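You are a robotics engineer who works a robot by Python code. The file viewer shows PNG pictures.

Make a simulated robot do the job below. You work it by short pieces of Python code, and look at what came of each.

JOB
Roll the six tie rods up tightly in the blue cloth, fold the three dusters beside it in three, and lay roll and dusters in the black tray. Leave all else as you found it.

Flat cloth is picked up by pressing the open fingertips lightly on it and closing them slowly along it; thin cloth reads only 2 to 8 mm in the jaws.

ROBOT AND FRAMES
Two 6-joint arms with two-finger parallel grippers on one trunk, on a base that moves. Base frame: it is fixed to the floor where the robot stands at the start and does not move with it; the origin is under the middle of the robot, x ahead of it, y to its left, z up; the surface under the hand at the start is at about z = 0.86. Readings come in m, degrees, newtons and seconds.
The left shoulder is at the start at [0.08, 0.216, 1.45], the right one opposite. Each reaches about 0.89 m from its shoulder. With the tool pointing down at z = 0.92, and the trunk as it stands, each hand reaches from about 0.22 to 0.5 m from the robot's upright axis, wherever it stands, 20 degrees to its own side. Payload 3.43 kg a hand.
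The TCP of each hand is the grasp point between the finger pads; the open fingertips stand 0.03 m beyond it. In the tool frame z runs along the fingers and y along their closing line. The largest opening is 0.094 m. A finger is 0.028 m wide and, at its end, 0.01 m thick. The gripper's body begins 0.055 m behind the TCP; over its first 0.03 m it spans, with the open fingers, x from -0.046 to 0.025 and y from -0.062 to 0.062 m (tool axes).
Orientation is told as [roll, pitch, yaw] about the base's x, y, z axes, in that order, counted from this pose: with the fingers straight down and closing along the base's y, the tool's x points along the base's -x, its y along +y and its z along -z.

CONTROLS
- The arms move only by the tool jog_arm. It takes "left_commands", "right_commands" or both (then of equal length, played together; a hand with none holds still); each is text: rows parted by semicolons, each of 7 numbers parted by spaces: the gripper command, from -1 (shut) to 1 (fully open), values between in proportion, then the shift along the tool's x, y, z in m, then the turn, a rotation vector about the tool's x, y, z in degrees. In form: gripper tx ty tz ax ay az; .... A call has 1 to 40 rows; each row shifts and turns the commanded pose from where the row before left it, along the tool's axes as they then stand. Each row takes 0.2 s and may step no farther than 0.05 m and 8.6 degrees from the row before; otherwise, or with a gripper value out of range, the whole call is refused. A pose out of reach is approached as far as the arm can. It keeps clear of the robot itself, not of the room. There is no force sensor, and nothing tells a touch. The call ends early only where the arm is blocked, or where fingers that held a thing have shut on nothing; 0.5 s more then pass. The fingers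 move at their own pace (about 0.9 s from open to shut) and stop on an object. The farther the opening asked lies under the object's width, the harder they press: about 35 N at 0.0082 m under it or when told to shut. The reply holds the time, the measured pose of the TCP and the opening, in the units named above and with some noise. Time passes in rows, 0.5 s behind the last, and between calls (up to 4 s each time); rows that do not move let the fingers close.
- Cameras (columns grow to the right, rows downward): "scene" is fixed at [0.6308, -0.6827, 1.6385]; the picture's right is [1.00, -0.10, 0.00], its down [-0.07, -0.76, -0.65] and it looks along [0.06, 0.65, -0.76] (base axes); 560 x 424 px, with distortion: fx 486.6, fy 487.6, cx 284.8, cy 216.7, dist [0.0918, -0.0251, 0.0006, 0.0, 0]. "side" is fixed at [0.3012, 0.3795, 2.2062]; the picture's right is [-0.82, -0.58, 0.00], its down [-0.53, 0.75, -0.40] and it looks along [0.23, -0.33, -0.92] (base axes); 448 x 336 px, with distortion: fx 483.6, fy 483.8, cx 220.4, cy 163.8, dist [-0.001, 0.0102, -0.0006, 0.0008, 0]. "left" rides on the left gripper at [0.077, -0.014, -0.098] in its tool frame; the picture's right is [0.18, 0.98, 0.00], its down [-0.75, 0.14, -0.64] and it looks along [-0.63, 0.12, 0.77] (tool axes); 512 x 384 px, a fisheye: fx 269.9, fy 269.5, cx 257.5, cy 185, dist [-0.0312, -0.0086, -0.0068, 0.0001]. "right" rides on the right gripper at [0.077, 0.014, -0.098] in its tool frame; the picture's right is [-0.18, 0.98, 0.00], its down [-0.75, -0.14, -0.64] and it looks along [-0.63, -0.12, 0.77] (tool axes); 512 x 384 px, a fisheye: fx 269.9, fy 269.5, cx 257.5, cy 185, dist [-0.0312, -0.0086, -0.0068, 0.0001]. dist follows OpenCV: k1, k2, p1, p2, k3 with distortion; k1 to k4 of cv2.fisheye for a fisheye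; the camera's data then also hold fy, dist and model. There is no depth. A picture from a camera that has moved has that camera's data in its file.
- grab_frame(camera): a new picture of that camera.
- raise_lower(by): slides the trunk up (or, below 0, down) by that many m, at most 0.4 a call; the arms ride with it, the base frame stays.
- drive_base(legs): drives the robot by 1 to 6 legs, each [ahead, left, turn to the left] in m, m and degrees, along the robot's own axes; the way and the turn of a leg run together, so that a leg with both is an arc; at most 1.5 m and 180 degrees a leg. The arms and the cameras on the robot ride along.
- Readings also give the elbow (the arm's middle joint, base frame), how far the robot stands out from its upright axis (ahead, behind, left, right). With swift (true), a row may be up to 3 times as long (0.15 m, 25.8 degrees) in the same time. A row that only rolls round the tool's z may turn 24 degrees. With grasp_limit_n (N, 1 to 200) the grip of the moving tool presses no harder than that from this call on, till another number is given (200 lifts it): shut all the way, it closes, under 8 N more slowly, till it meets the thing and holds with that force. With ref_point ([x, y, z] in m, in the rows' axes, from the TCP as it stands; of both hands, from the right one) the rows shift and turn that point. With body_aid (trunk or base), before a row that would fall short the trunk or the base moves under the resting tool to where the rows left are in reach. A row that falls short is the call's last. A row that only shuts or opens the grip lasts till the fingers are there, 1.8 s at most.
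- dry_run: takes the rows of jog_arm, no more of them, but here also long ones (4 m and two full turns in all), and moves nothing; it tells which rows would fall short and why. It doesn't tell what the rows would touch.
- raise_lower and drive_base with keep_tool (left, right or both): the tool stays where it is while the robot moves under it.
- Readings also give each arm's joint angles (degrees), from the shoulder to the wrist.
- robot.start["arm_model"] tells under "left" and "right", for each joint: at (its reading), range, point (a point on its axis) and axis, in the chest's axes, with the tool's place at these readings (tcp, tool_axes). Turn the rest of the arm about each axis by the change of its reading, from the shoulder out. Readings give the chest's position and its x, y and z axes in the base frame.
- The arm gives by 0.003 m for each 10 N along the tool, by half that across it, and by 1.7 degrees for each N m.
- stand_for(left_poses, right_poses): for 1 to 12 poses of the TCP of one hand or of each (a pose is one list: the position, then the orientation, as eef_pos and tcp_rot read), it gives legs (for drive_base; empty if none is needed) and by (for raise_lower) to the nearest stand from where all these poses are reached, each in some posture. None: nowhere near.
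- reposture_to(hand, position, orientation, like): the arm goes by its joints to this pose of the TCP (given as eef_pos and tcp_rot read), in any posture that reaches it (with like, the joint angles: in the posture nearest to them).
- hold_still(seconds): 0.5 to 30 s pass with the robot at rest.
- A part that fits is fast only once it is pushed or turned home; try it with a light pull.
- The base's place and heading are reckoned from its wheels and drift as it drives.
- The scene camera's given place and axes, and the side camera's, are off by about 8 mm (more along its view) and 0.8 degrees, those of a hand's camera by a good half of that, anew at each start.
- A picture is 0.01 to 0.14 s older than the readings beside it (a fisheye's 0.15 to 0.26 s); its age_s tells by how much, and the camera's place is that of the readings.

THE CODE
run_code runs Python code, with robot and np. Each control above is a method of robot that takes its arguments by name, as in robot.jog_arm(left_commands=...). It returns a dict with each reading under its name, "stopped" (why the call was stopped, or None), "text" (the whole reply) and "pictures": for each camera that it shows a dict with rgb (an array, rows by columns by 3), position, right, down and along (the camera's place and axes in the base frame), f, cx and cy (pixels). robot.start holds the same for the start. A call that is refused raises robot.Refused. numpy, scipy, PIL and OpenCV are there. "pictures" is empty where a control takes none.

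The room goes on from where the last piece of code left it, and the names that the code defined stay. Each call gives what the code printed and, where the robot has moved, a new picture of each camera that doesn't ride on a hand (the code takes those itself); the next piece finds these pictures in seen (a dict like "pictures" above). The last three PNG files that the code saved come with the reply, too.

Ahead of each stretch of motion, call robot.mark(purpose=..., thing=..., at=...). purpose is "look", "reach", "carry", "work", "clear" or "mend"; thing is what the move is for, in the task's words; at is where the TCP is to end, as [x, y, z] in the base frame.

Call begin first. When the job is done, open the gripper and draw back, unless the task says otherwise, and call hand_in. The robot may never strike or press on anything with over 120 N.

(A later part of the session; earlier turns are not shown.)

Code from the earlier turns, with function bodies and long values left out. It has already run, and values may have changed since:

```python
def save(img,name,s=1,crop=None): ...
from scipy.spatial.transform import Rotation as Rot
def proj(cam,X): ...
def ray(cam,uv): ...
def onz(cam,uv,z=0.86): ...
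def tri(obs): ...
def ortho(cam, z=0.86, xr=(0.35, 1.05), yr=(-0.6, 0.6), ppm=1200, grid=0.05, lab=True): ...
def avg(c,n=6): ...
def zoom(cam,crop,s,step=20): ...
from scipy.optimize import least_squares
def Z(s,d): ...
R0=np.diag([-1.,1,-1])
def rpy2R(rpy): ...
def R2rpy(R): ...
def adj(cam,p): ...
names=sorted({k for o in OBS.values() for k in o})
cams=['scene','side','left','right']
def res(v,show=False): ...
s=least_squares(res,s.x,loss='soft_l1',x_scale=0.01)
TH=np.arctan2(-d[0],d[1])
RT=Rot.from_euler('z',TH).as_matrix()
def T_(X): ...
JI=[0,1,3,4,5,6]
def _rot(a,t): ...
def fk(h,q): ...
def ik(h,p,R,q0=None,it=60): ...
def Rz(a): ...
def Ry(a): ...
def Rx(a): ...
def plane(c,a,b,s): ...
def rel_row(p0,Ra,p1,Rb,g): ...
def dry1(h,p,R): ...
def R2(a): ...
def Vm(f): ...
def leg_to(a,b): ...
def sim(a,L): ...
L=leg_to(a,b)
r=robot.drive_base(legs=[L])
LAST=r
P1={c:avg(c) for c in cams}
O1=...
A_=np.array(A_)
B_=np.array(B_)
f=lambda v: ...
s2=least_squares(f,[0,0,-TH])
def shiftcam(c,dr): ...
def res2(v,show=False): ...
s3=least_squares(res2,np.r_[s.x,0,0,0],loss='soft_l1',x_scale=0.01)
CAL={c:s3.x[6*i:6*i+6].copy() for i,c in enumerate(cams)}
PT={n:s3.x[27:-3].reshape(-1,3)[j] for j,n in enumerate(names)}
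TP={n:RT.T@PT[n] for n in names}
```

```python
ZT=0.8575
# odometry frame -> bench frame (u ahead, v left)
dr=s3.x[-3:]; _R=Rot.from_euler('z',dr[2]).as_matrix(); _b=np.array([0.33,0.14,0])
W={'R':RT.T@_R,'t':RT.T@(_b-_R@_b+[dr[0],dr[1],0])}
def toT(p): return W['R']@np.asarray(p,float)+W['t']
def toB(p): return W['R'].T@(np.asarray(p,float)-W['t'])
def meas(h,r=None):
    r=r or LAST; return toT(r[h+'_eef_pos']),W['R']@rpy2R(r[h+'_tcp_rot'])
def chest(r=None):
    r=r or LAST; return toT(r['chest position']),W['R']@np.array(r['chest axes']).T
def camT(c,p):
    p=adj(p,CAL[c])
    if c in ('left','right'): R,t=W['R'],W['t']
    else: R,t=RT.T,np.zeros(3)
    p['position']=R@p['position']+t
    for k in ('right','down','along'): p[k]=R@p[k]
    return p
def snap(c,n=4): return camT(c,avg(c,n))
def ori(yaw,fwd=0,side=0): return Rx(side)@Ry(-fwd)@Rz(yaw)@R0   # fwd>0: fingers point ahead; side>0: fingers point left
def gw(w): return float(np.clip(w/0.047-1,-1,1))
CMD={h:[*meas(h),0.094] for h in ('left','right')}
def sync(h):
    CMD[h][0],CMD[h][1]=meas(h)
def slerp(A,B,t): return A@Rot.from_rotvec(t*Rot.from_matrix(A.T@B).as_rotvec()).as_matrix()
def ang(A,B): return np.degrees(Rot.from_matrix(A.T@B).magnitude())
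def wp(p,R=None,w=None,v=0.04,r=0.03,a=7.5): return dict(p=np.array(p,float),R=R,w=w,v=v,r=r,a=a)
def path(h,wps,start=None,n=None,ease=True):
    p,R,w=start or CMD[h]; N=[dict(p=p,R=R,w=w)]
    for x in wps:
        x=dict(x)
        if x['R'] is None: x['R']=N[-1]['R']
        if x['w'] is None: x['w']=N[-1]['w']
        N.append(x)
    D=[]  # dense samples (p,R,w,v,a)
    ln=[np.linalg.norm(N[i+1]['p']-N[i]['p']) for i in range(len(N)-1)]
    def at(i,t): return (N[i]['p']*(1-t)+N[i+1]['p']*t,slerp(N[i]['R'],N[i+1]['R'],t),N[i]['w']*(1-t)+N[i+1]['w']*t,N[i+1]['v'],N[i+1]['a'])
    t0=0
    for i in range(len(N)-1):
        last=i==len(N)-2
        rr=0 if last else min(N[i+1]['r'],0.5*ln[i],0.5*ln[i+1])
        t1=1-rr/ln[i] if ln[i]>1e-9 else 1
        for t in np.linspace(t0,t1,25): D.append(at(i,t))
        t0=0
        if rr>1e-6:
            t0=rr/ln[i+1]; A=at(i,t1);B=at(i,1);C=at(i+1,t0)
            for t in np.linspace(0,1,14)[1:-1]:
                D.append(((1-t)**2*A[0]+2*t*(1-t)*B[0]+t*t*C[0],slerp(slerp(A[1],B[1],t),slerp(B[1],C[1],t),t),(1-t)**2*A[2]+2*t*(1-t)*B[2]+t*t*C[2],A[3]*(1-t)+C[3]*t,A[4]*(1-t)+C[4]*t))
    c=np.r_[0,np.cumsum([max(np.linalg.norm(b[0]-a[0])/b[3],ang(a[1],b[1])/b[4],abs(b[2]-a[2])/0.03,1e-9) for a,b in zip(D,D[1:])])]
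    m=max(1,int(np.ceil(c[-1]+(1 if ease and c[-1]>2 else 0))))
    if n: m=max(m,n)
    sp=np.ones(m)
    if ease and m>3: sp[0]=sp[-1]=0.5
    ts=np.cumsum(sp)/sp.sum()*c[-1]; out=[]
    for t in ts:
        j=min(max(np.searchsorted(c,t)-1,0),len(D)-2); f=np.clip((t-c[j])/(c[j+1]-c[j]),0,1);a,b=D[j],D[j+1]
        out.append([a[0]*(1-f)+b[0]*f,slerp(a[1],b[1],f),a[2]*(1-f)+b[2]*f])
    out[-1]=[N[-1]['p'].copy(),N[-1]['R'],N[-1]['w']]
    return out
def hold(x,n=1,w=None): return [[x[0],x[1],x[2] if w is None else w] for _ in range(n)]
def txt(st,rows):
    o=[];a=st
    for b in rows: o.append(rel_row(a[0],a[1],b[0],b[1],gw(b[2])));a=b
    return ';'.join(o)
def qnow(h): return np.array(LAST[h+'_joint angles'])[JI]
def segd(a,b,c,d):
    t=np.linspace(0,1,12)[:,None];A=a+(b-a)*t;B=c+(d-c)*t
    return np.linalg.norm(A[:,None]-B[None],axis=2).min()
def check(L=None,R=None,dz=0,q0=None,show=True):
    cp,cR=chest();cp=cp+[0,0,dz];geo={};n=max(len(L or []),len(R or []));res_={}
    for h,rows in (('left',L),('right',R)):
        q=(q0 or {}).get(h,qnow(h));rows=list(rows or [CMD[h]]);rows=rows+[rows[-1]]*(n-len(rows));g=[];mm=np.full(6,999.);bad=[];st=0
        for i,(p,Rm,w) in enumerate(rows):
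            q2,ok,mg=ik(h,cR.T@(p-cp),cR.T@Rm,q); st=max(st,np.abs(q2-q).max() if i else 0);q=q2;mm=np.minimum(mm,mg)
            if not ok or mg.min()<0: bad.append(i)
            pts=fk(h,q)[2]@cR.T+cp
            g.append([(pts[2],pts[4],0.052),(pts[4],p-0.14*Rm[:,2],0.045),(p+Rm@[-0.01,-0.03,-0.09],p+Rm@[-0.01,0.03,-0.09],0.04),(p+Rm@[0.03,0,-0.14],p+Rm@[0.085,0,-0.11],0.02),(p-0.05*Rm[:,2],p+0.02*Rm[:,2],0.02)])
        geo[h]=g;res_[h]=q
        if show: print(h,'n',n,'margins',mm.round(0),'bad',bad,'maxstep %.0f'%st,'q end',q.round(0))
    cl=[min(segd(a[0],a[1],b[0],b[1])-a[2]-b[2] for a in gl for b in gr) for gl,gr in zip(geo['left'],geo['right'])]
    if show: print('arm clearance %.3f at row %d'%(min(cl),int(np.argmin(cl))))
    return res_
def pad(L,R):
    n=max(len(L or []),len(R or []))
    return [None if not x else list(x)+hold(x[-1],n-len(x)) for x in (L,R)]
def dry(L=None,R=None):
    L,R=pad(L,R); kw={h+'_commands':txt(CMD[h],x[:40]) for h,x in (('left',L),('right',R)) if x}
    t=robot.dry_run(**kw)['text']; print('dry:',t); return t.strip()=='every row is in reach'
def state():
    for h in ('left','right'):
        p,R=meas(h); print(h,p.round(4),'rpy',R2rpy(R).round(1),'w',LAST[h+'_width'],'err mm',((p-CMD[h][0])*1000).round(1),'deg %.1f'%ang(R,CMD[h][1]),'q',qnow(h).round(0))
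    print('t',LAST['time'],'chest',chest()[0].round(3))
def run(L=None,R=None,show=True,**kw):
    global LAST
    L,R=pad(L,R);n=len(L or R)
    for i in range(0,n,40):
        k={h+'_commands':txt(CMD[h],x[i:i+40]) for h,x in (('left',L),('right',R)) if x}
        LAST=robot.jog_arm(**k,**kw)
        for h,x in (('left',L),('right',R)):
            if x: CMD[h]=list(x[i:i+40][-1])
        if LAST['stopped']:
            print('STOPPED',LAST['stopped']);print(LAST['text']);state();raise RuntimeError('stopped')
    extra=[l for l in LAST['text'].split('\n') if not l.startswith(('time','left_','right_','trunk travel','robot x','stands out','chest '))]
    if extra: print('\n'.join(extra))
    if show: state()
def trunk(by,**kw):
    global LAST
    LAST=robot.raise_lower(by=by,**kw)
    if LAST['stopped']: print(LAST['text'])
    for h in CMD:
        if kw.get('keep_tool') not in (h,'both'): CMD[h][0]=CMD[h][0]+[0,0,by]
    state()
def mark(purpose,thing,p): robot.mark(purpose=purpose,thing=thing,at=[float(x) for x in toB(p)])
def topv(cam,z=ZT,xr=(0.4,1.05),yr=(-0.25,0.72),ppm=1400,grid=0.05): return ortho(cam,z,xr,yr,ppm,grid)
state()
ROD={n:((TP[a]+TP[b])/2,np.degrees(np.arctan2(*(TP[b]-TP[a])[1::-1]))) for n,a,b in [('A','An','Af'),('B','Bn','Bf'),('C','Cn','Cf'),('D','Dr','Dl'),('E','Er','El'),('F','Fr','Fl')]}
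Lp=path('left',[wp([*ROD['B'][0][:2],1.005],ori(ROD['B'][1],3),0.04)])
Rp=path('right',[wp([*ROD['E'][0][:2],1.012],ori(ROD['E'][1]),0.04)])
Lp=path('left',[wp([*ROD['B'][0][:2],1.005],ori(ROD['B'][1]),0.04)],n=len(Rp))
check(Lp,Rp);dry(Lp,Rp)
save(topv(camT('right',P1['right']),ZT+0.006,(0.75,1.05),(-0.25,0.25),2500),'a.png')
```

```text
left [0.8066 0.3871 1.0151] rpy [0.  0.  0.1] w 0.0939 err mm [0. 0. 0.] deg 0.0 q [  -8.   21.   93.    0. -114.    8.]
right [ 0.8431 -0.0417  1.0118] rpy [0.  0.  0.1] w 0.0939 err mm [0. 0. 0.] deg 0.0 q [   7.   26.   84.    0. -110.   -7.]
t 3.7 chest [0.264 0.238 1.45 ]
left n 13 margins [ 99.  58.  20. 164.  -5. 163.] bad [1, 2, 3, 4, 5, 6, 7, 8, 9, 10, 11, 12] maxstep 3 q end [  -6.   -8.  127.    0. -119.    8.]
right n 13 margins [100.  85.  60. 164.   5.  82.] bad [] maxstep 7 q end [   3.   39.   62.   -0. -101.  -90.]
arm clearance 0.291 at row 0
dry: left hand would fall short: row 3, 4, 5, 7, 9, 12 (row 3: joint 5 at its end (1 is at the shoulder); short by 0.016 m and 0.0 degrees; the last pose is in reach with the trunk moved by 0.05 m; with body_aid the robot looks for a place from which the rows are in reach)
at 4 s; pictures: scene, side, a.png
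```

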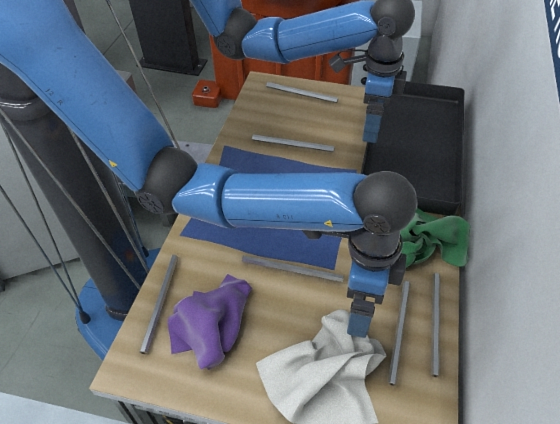

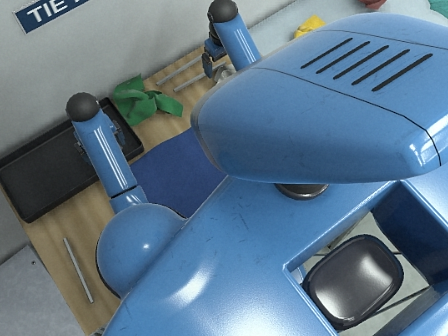

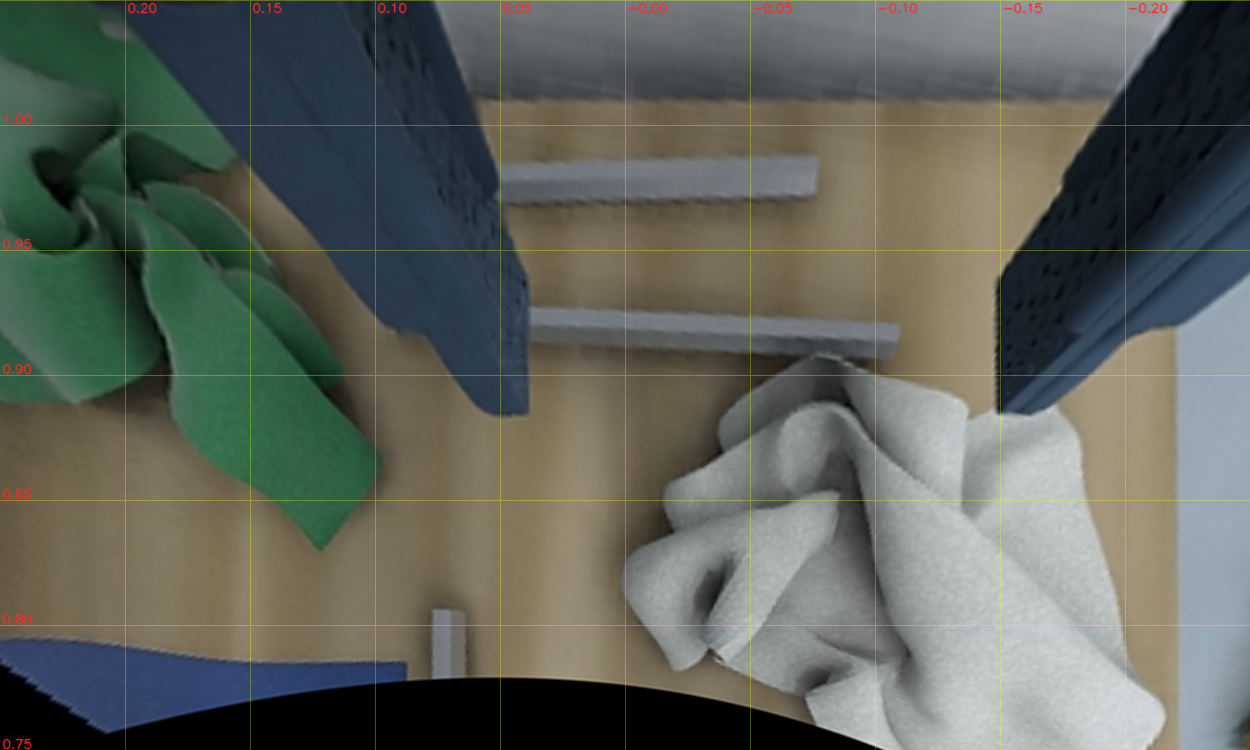

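```python
b,yb=ROD['B'];e,ye=ROD['E']
Rp=path('right',[wp([e[0]-0.008,e[1],0.975],ori(ye-15),0.05),wp([e[0],e[1],0.922],ori(ye),0.036,v=0.03)])
Lp=path('left',[wp([b[0]+0.05,b[1]-0.008,0.96],ori(yb),0.055),wp([b[0],b[1],0.922],ori(yb),0.036)],n=len(Rp))
check(Lp,Rp)
if dry(Lp,Rp):
    mark('reach','tie rods',[e[0],e[1],0.8895])
    run(Lp,Rp)
    cl,cr=snap('left'),snap('right')
    save(np.hstack([zoom(cl,(0,0,512,300),2),zoom(cr,(0,0,512,300),2)]),'a.png')
    save(topv(cl,ZT+0.006,(0.54,0.76),(0.33,0.51),4000,0.01),'b.png')
    save(topv(cr,ZT+0.006,(0.86,1.04),(-0.1,0.14),4000,0.01),'c.png')
```

```text
left n 13 margins [ 99.  55.  32. 164.   1. 163.] bad [] maxstep 3 q end [  -6.  -11.  115.    0. -104.    8.]
right n 13 margins [100.  83.  41. 164.   5.  82.] bad [] maxstep 7 q end [  3.  41.  43.  -0. -84. -90.]
arm clearance 0.291 at row 0
dry: every row is in reach
left joints allow a turn about the tool's z of: [180.0, -160.0]
right joints allow a turn about the tool's z of: [260.0, -80.0]
left [0.6252 0.4233 0.9216] rpy [-0.2 -0.1  2. ] w 0.0361 err mm [ 0.6  0.3 -0.4] deg 0.2 q [  -6.  -11.  115.    0. -104.    8.]
right [ 0.9188 -0.0079  0.9217] rpy [ 0.   0.2 87.2] w 0.0361 err mm [ 0.6  0.9 -0.3] deg 0.2 q [  3.  40.  44.  -0. -84. -90.]
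t 6.9 chest [0.265 0.239 1.45 ]
at 7 s; pictures: scene, side, b.png, c.png
```

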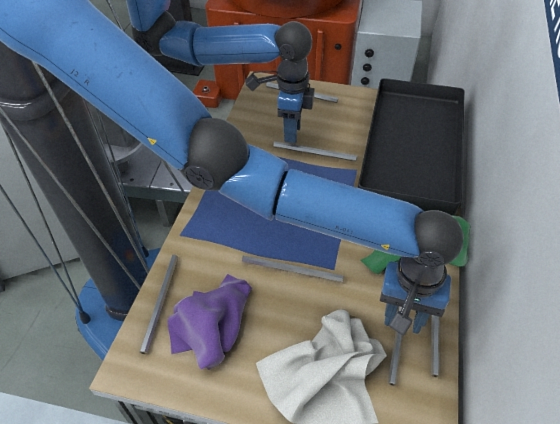

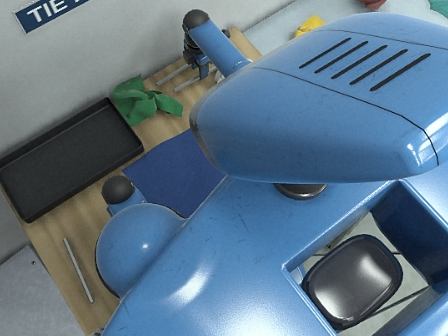

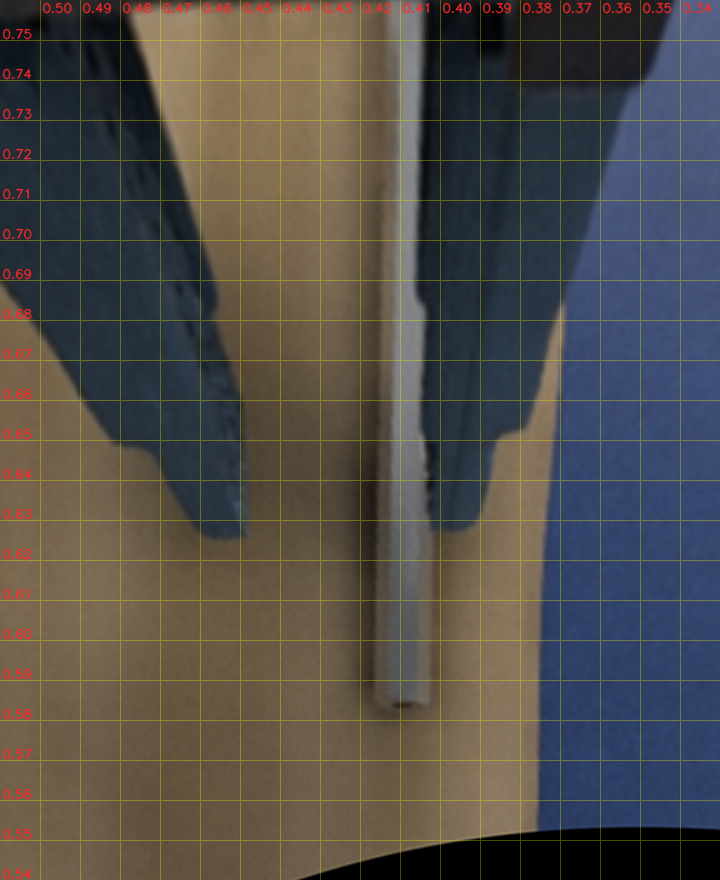

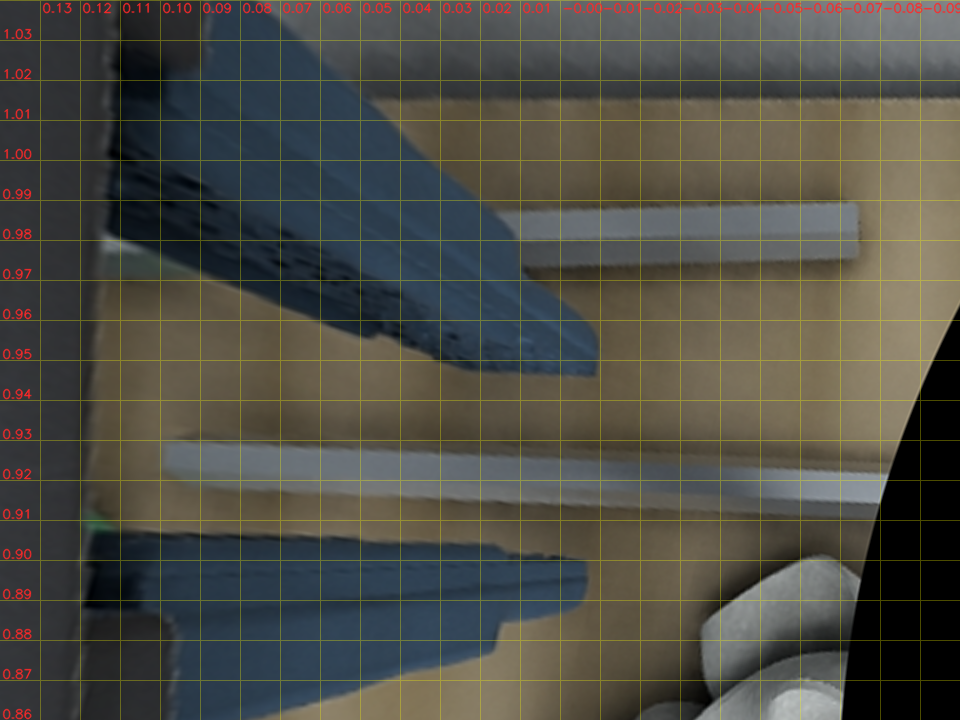

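```python
cs=snap('scene',6)
save(topv(cs,ZT+0.006,(0.4,1.05),(-0.25,0.72),1500),'a.png')
save(np.hstack([zoom(cl,(0,0,512,300),2)]),'b.png')
save(topv(cl,ZT+0.006,(0.54,0.84),(0.33,0.51),3300,0.01),'c.png')
```

```text
at 7 s; pictures: a.png, b.png, c.png
```

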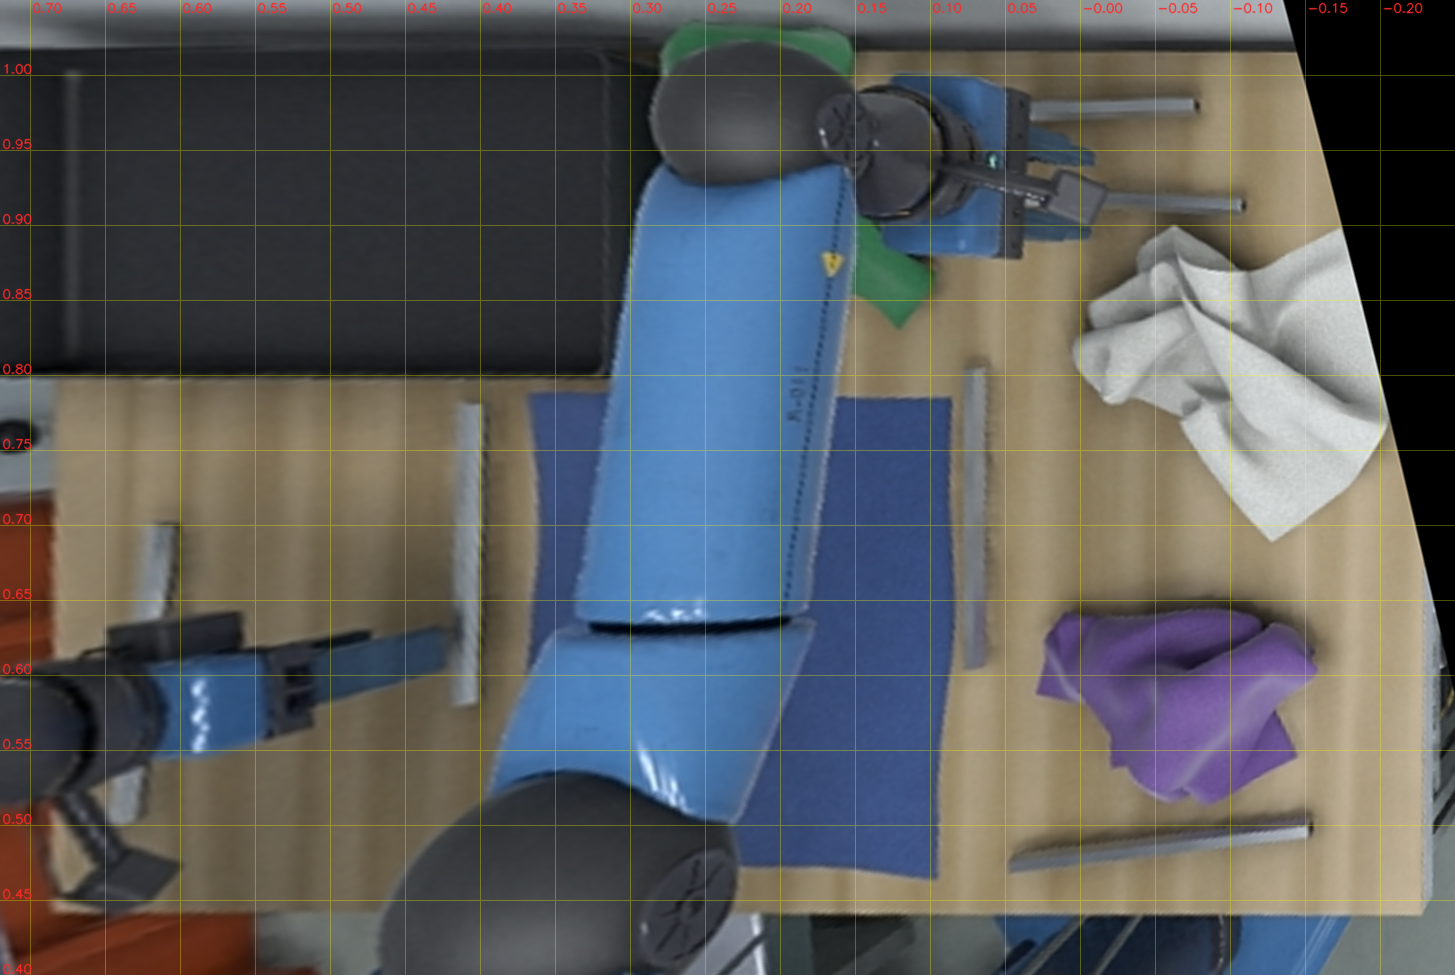

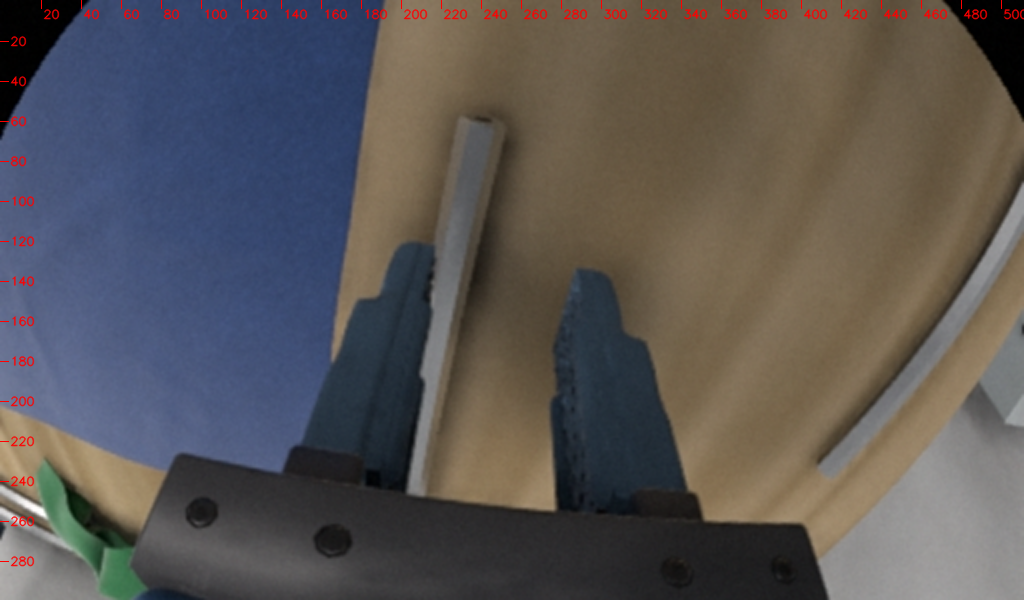

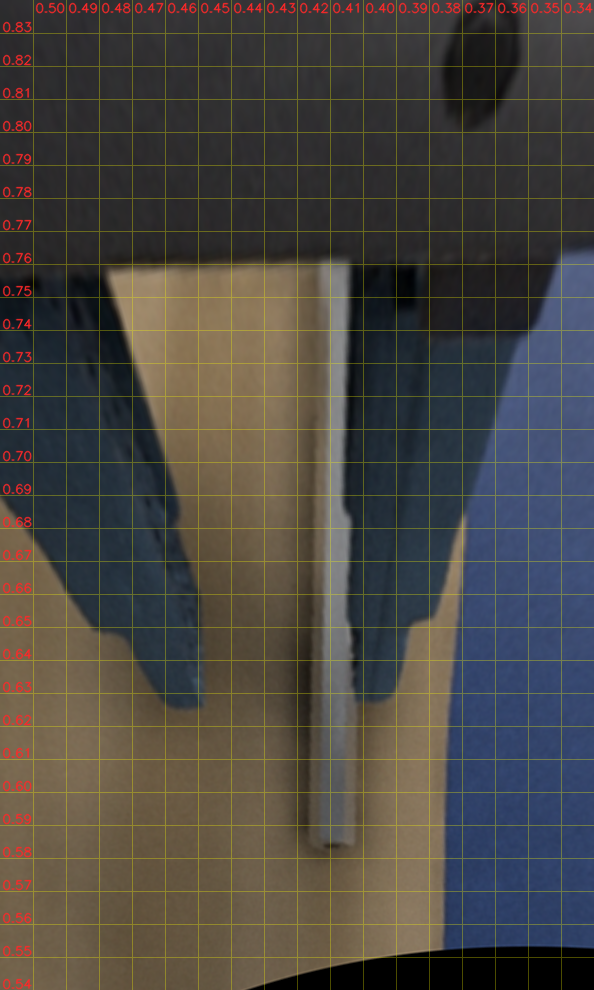

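```python
ZG=ZT+0.03+0.002
b=np.array([0.682,0.4085,ZG]);e=np.array([0.9193,-0.0075,ZG])
Lp=path('left',[wp(b+[-0.004,0.001,0.022],ori(-0.7),r=0.012),wp(b,v=0.015)])
Rp=path('right',[wp(e,ori(87.5),v=0.012)],n=len(Lp))
Lp+=hold(Lp[-1],1)+hold(Lp[-1],1,0.0);Rp+=hold(Rp[-1],1)+hold(Rp[-1],1,0.0)
check(Lp,Rp)
mark('reach','tie rods',b)
run(Lp,Rp,grasp_limit_n=20)
cl,cr=snap('left'),snap('right')
save(np.hstack([zoom(cl,(130,0,400,300),3),zoom(cr,(130,0,400,300),3)]),'a.png')
```

```text
left n 6 margins [ 99.  57.  35. 164.  12. 164.] bad [] maxstep 6 q end [ -8.  -2. 101.   0. -98.   7.]
right n 6 margins [104.  80.  28. 164.  32.  81.] bad [] maxstep 5 q end [  3.  44.  30.  -0. -74. -91.]
arm clearance 0.307 at row 1
left joints allow a turn about the tool's z of: [180.0, -160.0]
right joints allow a turn about the tool's z of: [260.0, -80.0]
left [0.6825 0.4087 0.89  ] rpy [ 0.   0.  -0.5] w 0.0129 err mm [0.5 0.2 0.5] deg 0.2 q [ -8.  -2. 101.   0. -98.   7.]
right [ 0.9195 -0.0066  0.8898] rpy [ 0.   0.1 87.8] w 0.0129 err mm [0.2 0.9 0.3] deg 0.3 q [  3.  44.  30.  -0. -74. -91.]
t 10.0 chest [0.264 0.239 1.45 ]
at 10 s; pictures: scene, side, a.png
```

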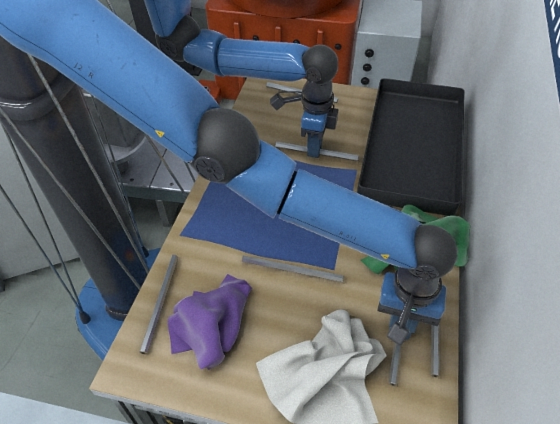

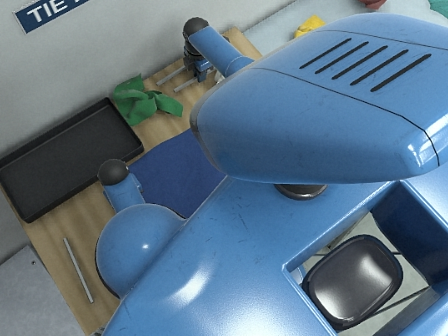

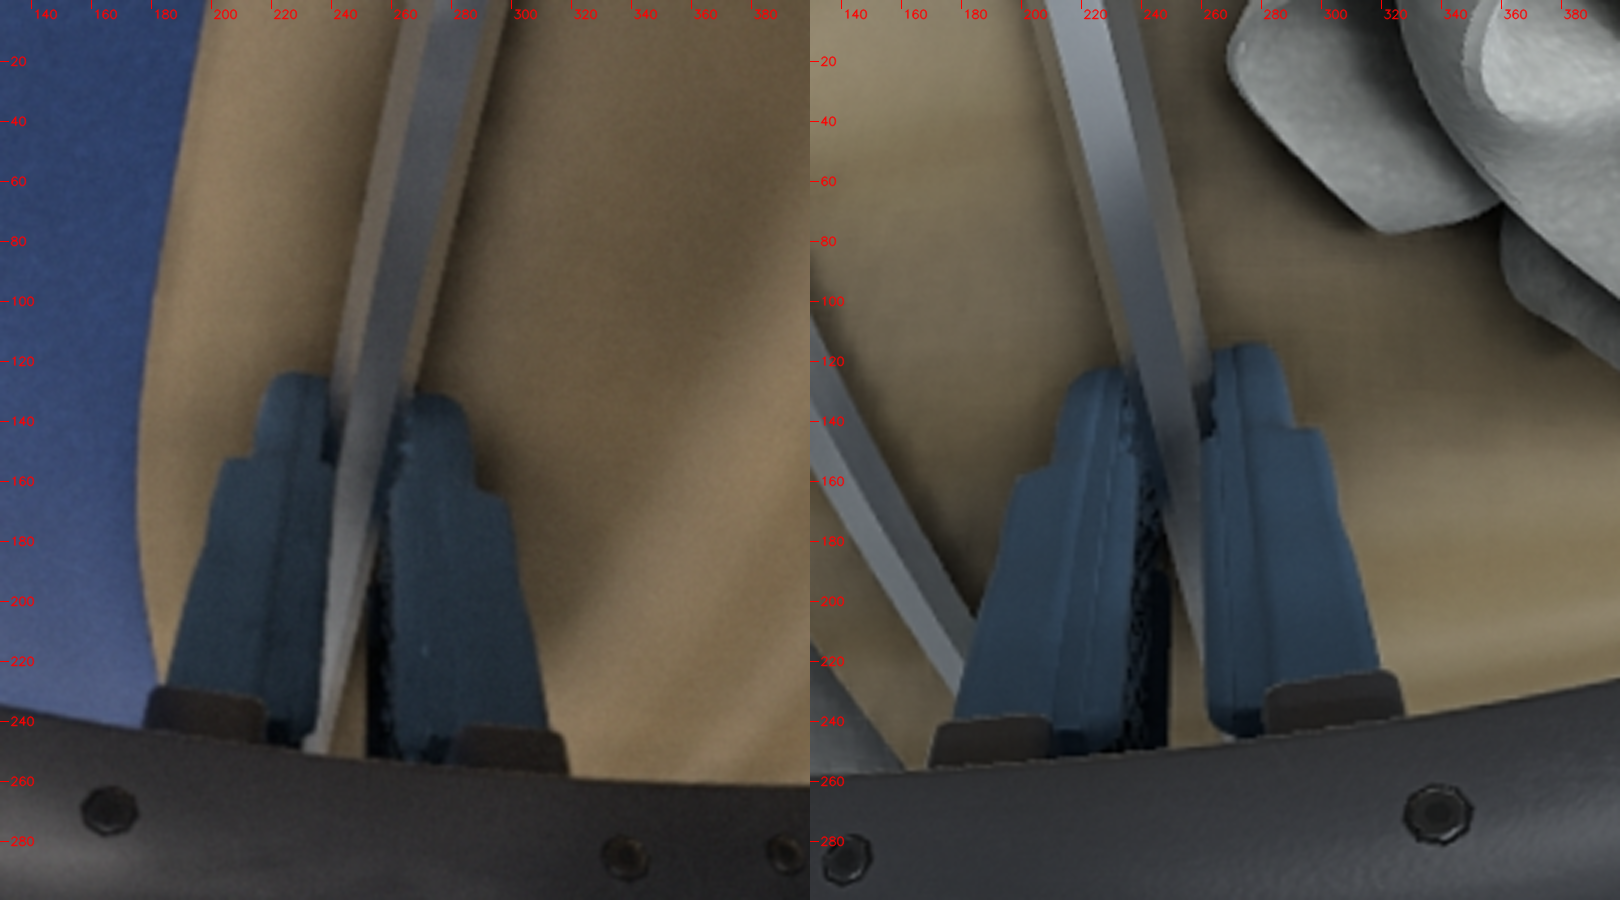

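```python
UC,VC,YS=0.575,0.237,-0.8
PITCH=0.0146
pf=np.array([UC+PITCH,VC,ZG+0.0025])
Rp=path('right',[wp(e+[-0.004,0,0.085],v=0.03,r=0.03),wp([0.74,0.13,0.968],ori(88.5),v=0.05,r=0.06),wp(pf+[0,0,0.04],ori(90+YS),v=0.045,r=0.025),wp(pf,v=0.013)])
Rp+=hold(Rp[-1],1)+hold(Rp[-1],1,0.021)
Lp=path('left',[wp(b+[-0.005,0.003,0.05],v=0.025,r=0.025),wp([0.58,0.48,0.94],ori(-90+YS),v=0.04)],n=len(Rp)-2)
Lp+=hold(Lp[-1],2)
check(Lp,Rp)
if dry(Lp,Rp):
    mark('carry','tie rods',pf)
    run(Lp,Rp)
    cl,cr=snap('left'),snap('right')
    save(np.hstack([zoom(cl,(0,0,512,300),2),zoom(cr,(0,0,512,300),2)]),'a.png')
    save(topv(cr,ZT+0.008,(0.44,0.68),(0.12,0.40),4000,0.01),'c.png')
```

```text
left n 17 margins [ 99.  48.  23. 164.   8.  75.] bad [] maxstep 9 q end [   6.  -18.  124.   -0. -106.  -97.]
right n 17 margins [ 66.  61.  35. 164.   5.  81.] bad [] maxstep 14 q end [-41.  -5. 104.   0. -99. -48.]
arm clearance 0.124 at row 11
dry: every row is in reach
left joints allow a turn about the tool's z of: [70.0, -270.0]
right joints allow a turn about the tool's z of: [220.0, -120.0]
left [0.5807 0.4807 0.9392] rpy [  0.    0.3 -90.5] w 0.0129 err mm [ 0.7  0.7 -0.8] deg 0.4 q [   6.  -18.  124.   -0. -106.  -97.]
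right [0.5902 0.2379 0.892 ] rpy [ 0.2  0.  89.1] w 0.0209 err mm [0.6 0.9 0. ] deg 0.2 q [-41.  -5. 103.   0. -99. -48.]
t 13.9 chest [0.265 0.239 1.45 ]
at 14 s; pictures: scene, side, c.png
```

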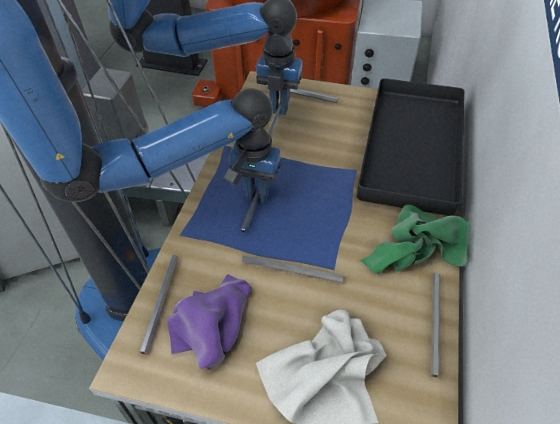

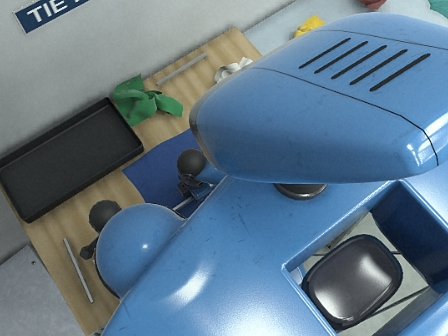

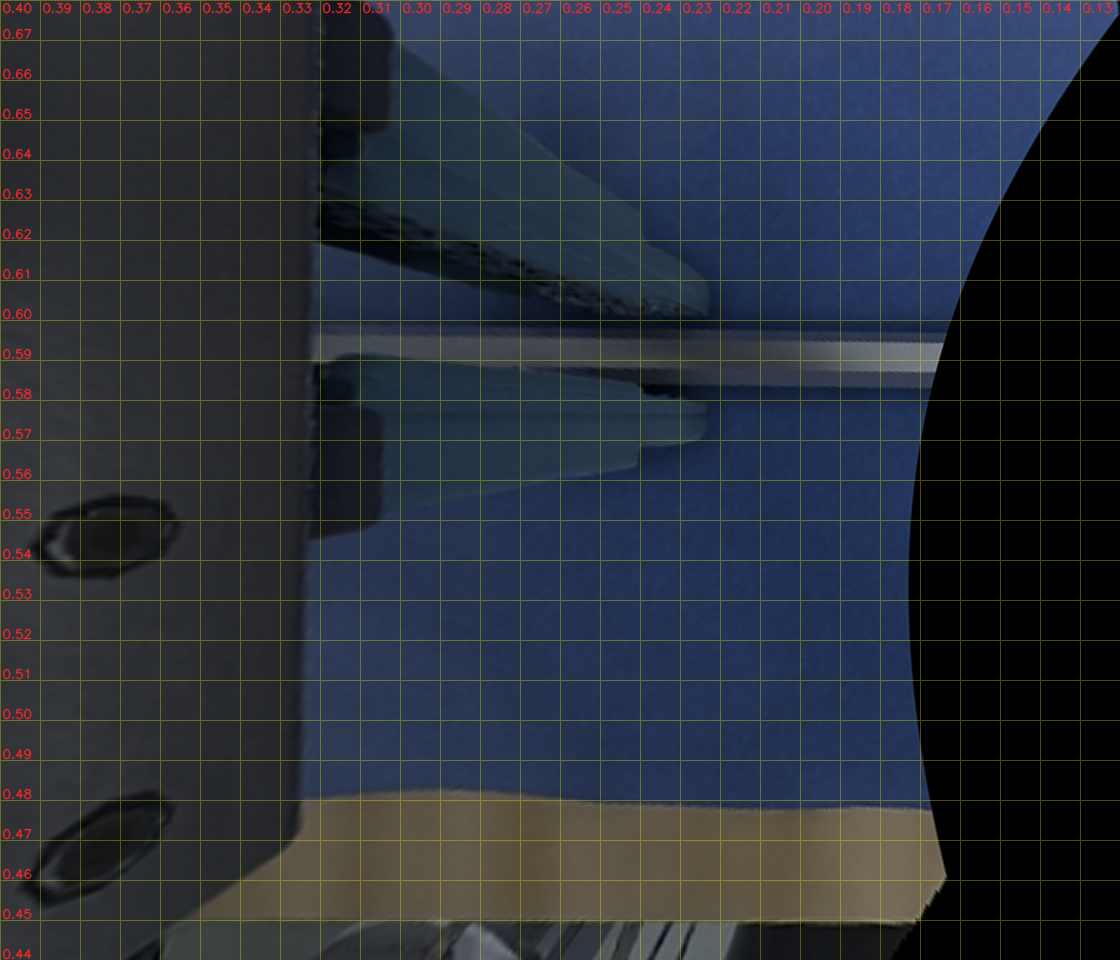

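```python
f_=np.array([0.9555,0.024,ZG])
pr=np.array([UC-PITCH+0.0005,VC,ZG+0.0025])
Rp=path('right',[wp(pf+[0,0,0.045],v=0.025,r=0.02),wp([0.72,0.07,0.96],ori(90),0.04,v=0.05,r=0.06),wp(f_+[0,0,0.07],ori(91),0.076,v=0.045)])
Lp=hold(CMD['left'],2)+path('left',[wp(pr+[0,0.02,0.04],v=0.035,r=0.03),wp(pr+[0,0,0.018],v=0.02)])
Lp,Rp=pad(Lp,Rp)
check(Lp,Rp)
if dry(Lp,Rp):
    mark('carry','tie rods',pr)
    run(Lp,Rp)
    cl,cr=snap('left'),snap('right')
    save(np.hstack([zoom(cl,(0,0,512,300),2),zoom(cr,(0,0,512,300),2)]),'a.png')
    save(topv(cl,ZT+0.014,(0.52,0.64),(0.08,0.36),5000,0.01),'b.png')
    save(topv(cr,ZT+0.006,(0.86,1.06),(-0.1,0.2),4000,0.01),'c.png')
```

```text
left n 12 margins [ 62.  47.  23. 164.   9.  75.] bad [] maxstep 8 q end [ -45.   -8.  109.    0. -102.  -46.]
right n 12 margins [ 66.  61.  30. 164.   5.  81.] bad [] maxstep 18 q end [  0.  50.  32.   0. -82. -91.]
arm clearance 0.115 at row 9
dry: every row is in reach
left joints allow a turn about the tool's z of: [120.0, -210.0]
right joints allow a turn about the tool's z of: [260.0, -80.0]
left [0.5611 0.2374 0.9093] rpy [  0.1  -0.1 -90.6] w 0.0129 err mm [ 0.2  0.4 -0.7] deg 0.2 q [ -45.   -8.  110.    0. -102.  -46.]
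right [0.9562 0.0241 0.9596] rpy [ 0.1  0.1 91. ] w 0.0756 err mm [0.7 0.1 0.1] deg 0.1 q [  0.  50.  32.  -0. -82. -91.]
t 16.9 chest [0.265 0.239 1.45 ]
at 17 s; pictures: scene, side, b.png, c.png
```

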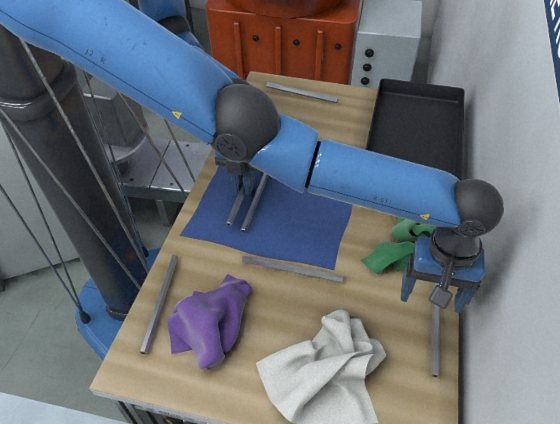

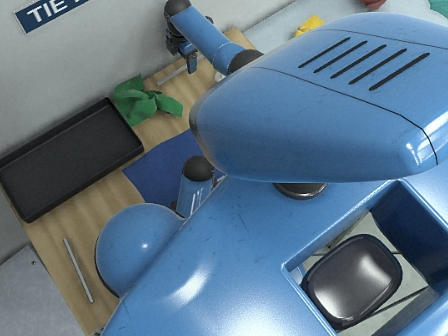

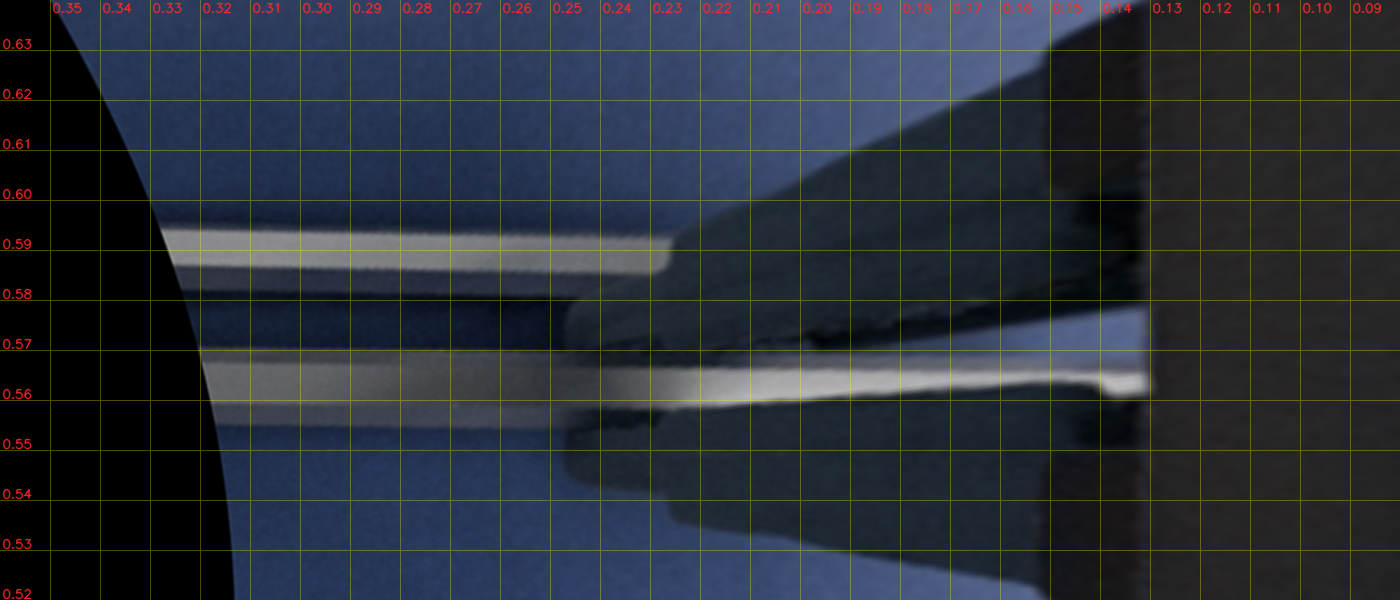

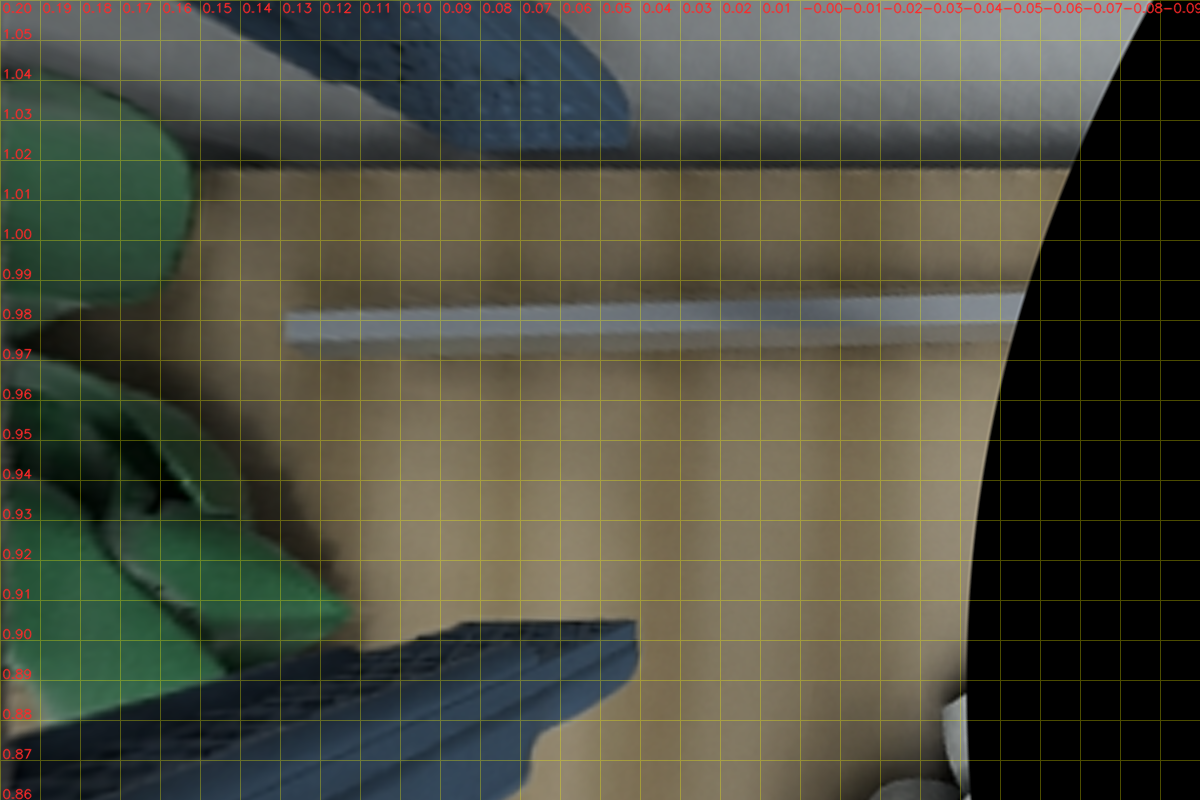

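```python
pr=pr+[-0.0002,0,0]
a_=np.array([0.6013,0.6252,ZG])
Lp=path('left',[wp(pr,ori(-90+YS-0.35),v=0.01)])
Lp+=hold(Lp[-1],1)+hold(Lp[-1],1,0.019)
mark('carry','tie rods',pr)
run(Lp,None,show=False)
cl=snap('left')
save(topv(cl,ZT+0.014,(0.52,0.64),(0.08,0.36),5000,0.01),'b.png')
Lp=path('left',[wp(pr+[0,0,0.045],v=0.025,r=0.02),wp([0.59,0.45,0.955],ori(-48),0.03,v=0.05,r=0.06),wp(a_+[0,0,0.07],ori(-7),0.04,v=0.045)])
check(Lp,None)
if dry(Lp,None):
    mark('reach','tie rods',a_)
    run(Lp,None)
    cl=snap('left')
    save(topv(cl,ZT+0.006,(0.48,0.74),(0.54,0.72),3500,0.01),'c.png')
```

```text
left joints allow a turn about the tool's z of: [120.0, -210.0]
left n 14 margins [ 62.  49.  22. 164.   4. 125.] bad [] maxstep 8 q end [  33.   -6.  117.   -0. -111.  -41.]
right n 14 margins [107.  74.  30. 164.  33.  81.] bad [] maxstep 0 q end [  0.  50.  32.   0. -82. -91.]
arm clearance 0.154 at row 1
dry: every row is in reach
left joints allow a turn about the tool's z of: [130.0, -210.0]
left [0.6022 0.6262 0.9584] rpy [ 0.   0.3 -6.9] w 0.0391 err mm [ 0.9  1.  -1.1] deg 0.3 q [  33.   -6.  116.   -0. -111.  -40.]
right [0.956  0.0247 0.9592] rpy [ 0.   0.2 91.1] w 0.0756 err mm [ 0.5  0.7 -0.3] deg 0.2 q [ -0.  50.  32.  -0. -82. -91.]
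t 21.4 chest [0.265 0.239 1.45 ]
at 21 s; pictures: scene, side, b.png, c.png
```

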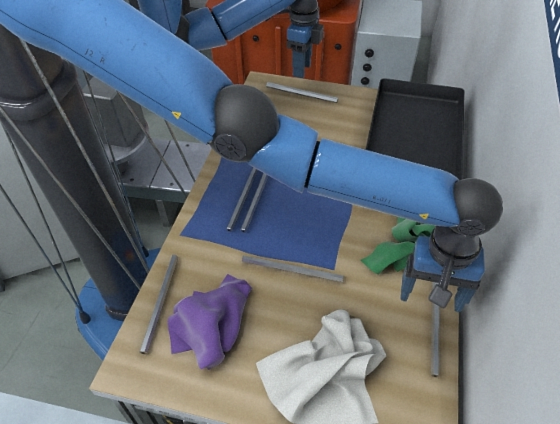

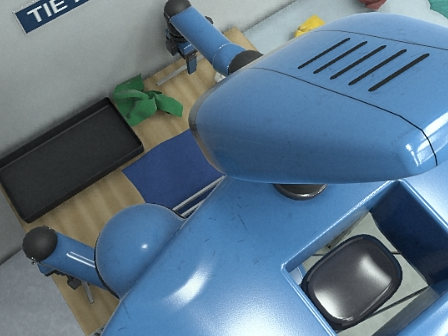

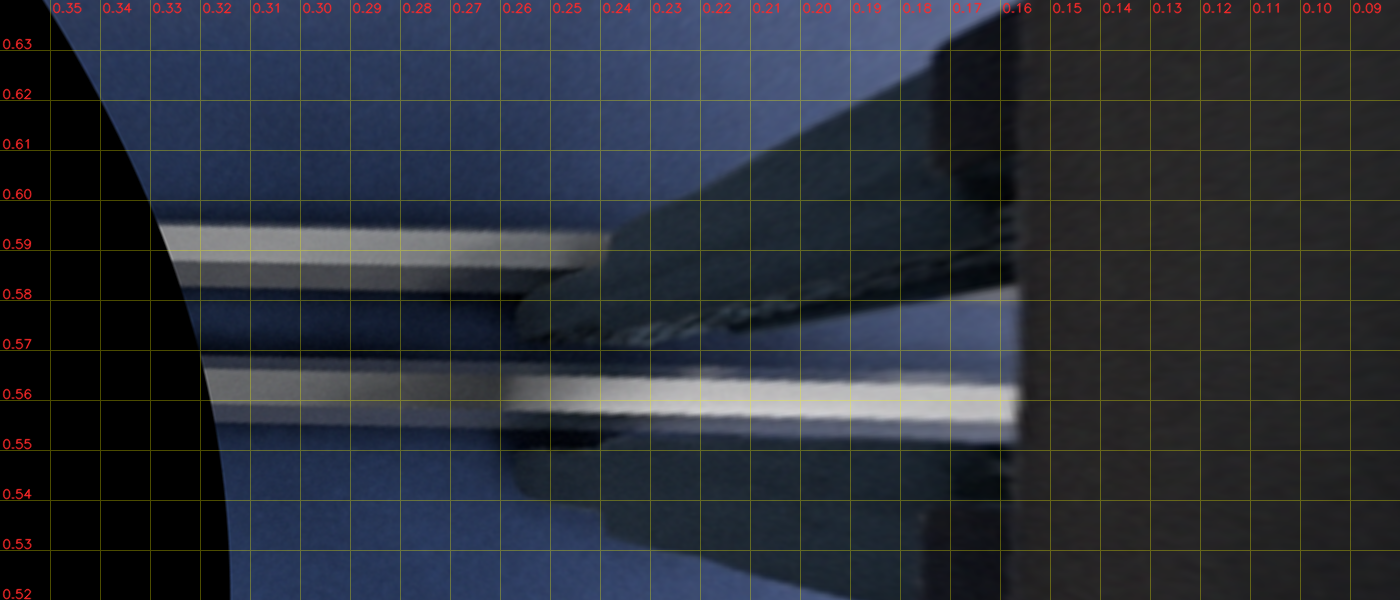

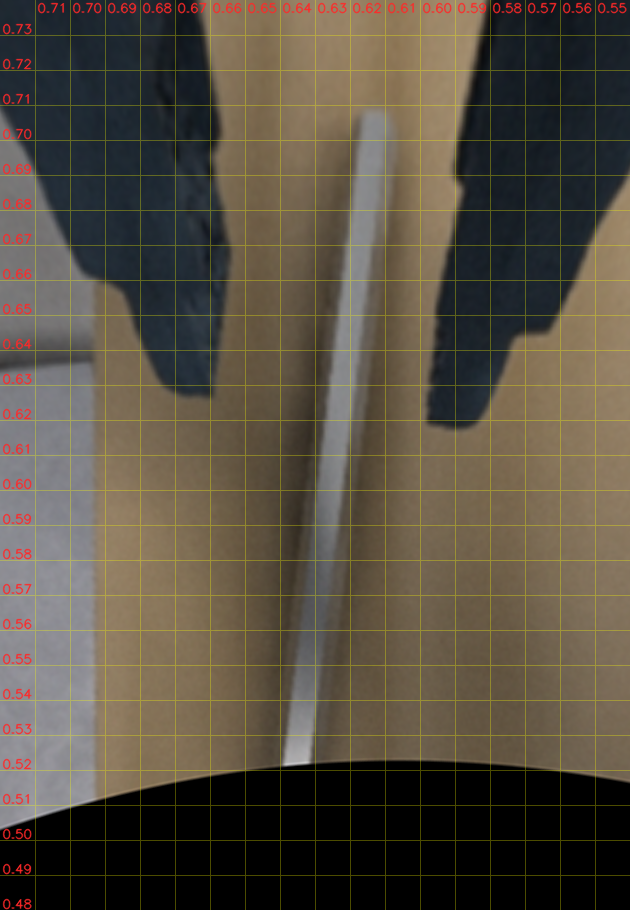

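```python
a_=np.array([0.6035,0.6255,ZG+0.0008]);f_=np.array([0.9555,0.0245,ZG+0.0003])
mark('reach','tie rods',f_)
trunk(-0.064)
Lp=path('left',[wp(a_,v=0.01)]);Rp=path('right',[wp(f_,v=0.01)])
Lp,Rp=pad(Lp,Rp)
Lp+=hold(Lp[-1],1,0.0);Rp+=hold(Rp[-1],1,0.0)
check(Lp,Rp)
run(Lp,Rp,grasp_limit_n=20)
cl,cr=snap('left'),snap('right')
save(np.hstack([zoom(cl,(130,0,400,300),3),zoom(cr,(130,0,400,300),3)]),'a.png')
```

```text
left [0.6022 0.6258 0.8956] rpy [ 0.2  0.2 -7. ] w 0.0391 err mm [0.9 0.6 0.1] deg 0.3 q [  33.   -6.  117.   -0. -111.  -40.]
right [0.9566 0.0247 0.896 ] rpy [ 0.   0.2 91.1] w 0.0756 err mm [1.1 0.7 0.5] deg 0.2 q [ -0.  50.  32.  -0. -82. -91.]
t 22.7 chest [0.265 0.239 1.386]
left n 2 margins [ 74.  60.  31. 164.   5. 132.] bad [] maxstep 0 q end [  33.   -6.  116.   -0. -110.  -40.]
right n 2 margins [107.  73.  27. 164.  35.  81.] bad [] maxstep 0 q end [ -0.  51.  29.   0. -80. -91.]
arm clearance 0.446 at row 0
left joints allow a turn about the tool's z of: [130.0, -210.0]
right joints allow a turn about the tool's z of: [260.0, -80.0]
left [0.6036 0.6263 0.89  ] rpy [-0.1  0.2 -7. ] w 0.0129 err mm [ 0.1  0.8 -0.3] deg 0.2 q [  33.   -6.  116.    0. -110.  -40.]
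right [0.956  0.0253 0.8898] rpy [ 0.1  0.1 91.1] w 0.0129 err mm [0.5 0.8 0. ] deg 0.2 q [ -0.  51.  29.  -0. -80. -91.]
t 26.3 chest [0.264 0.239 1.386]
at 26 s; pictures: scene, side, a.png
```

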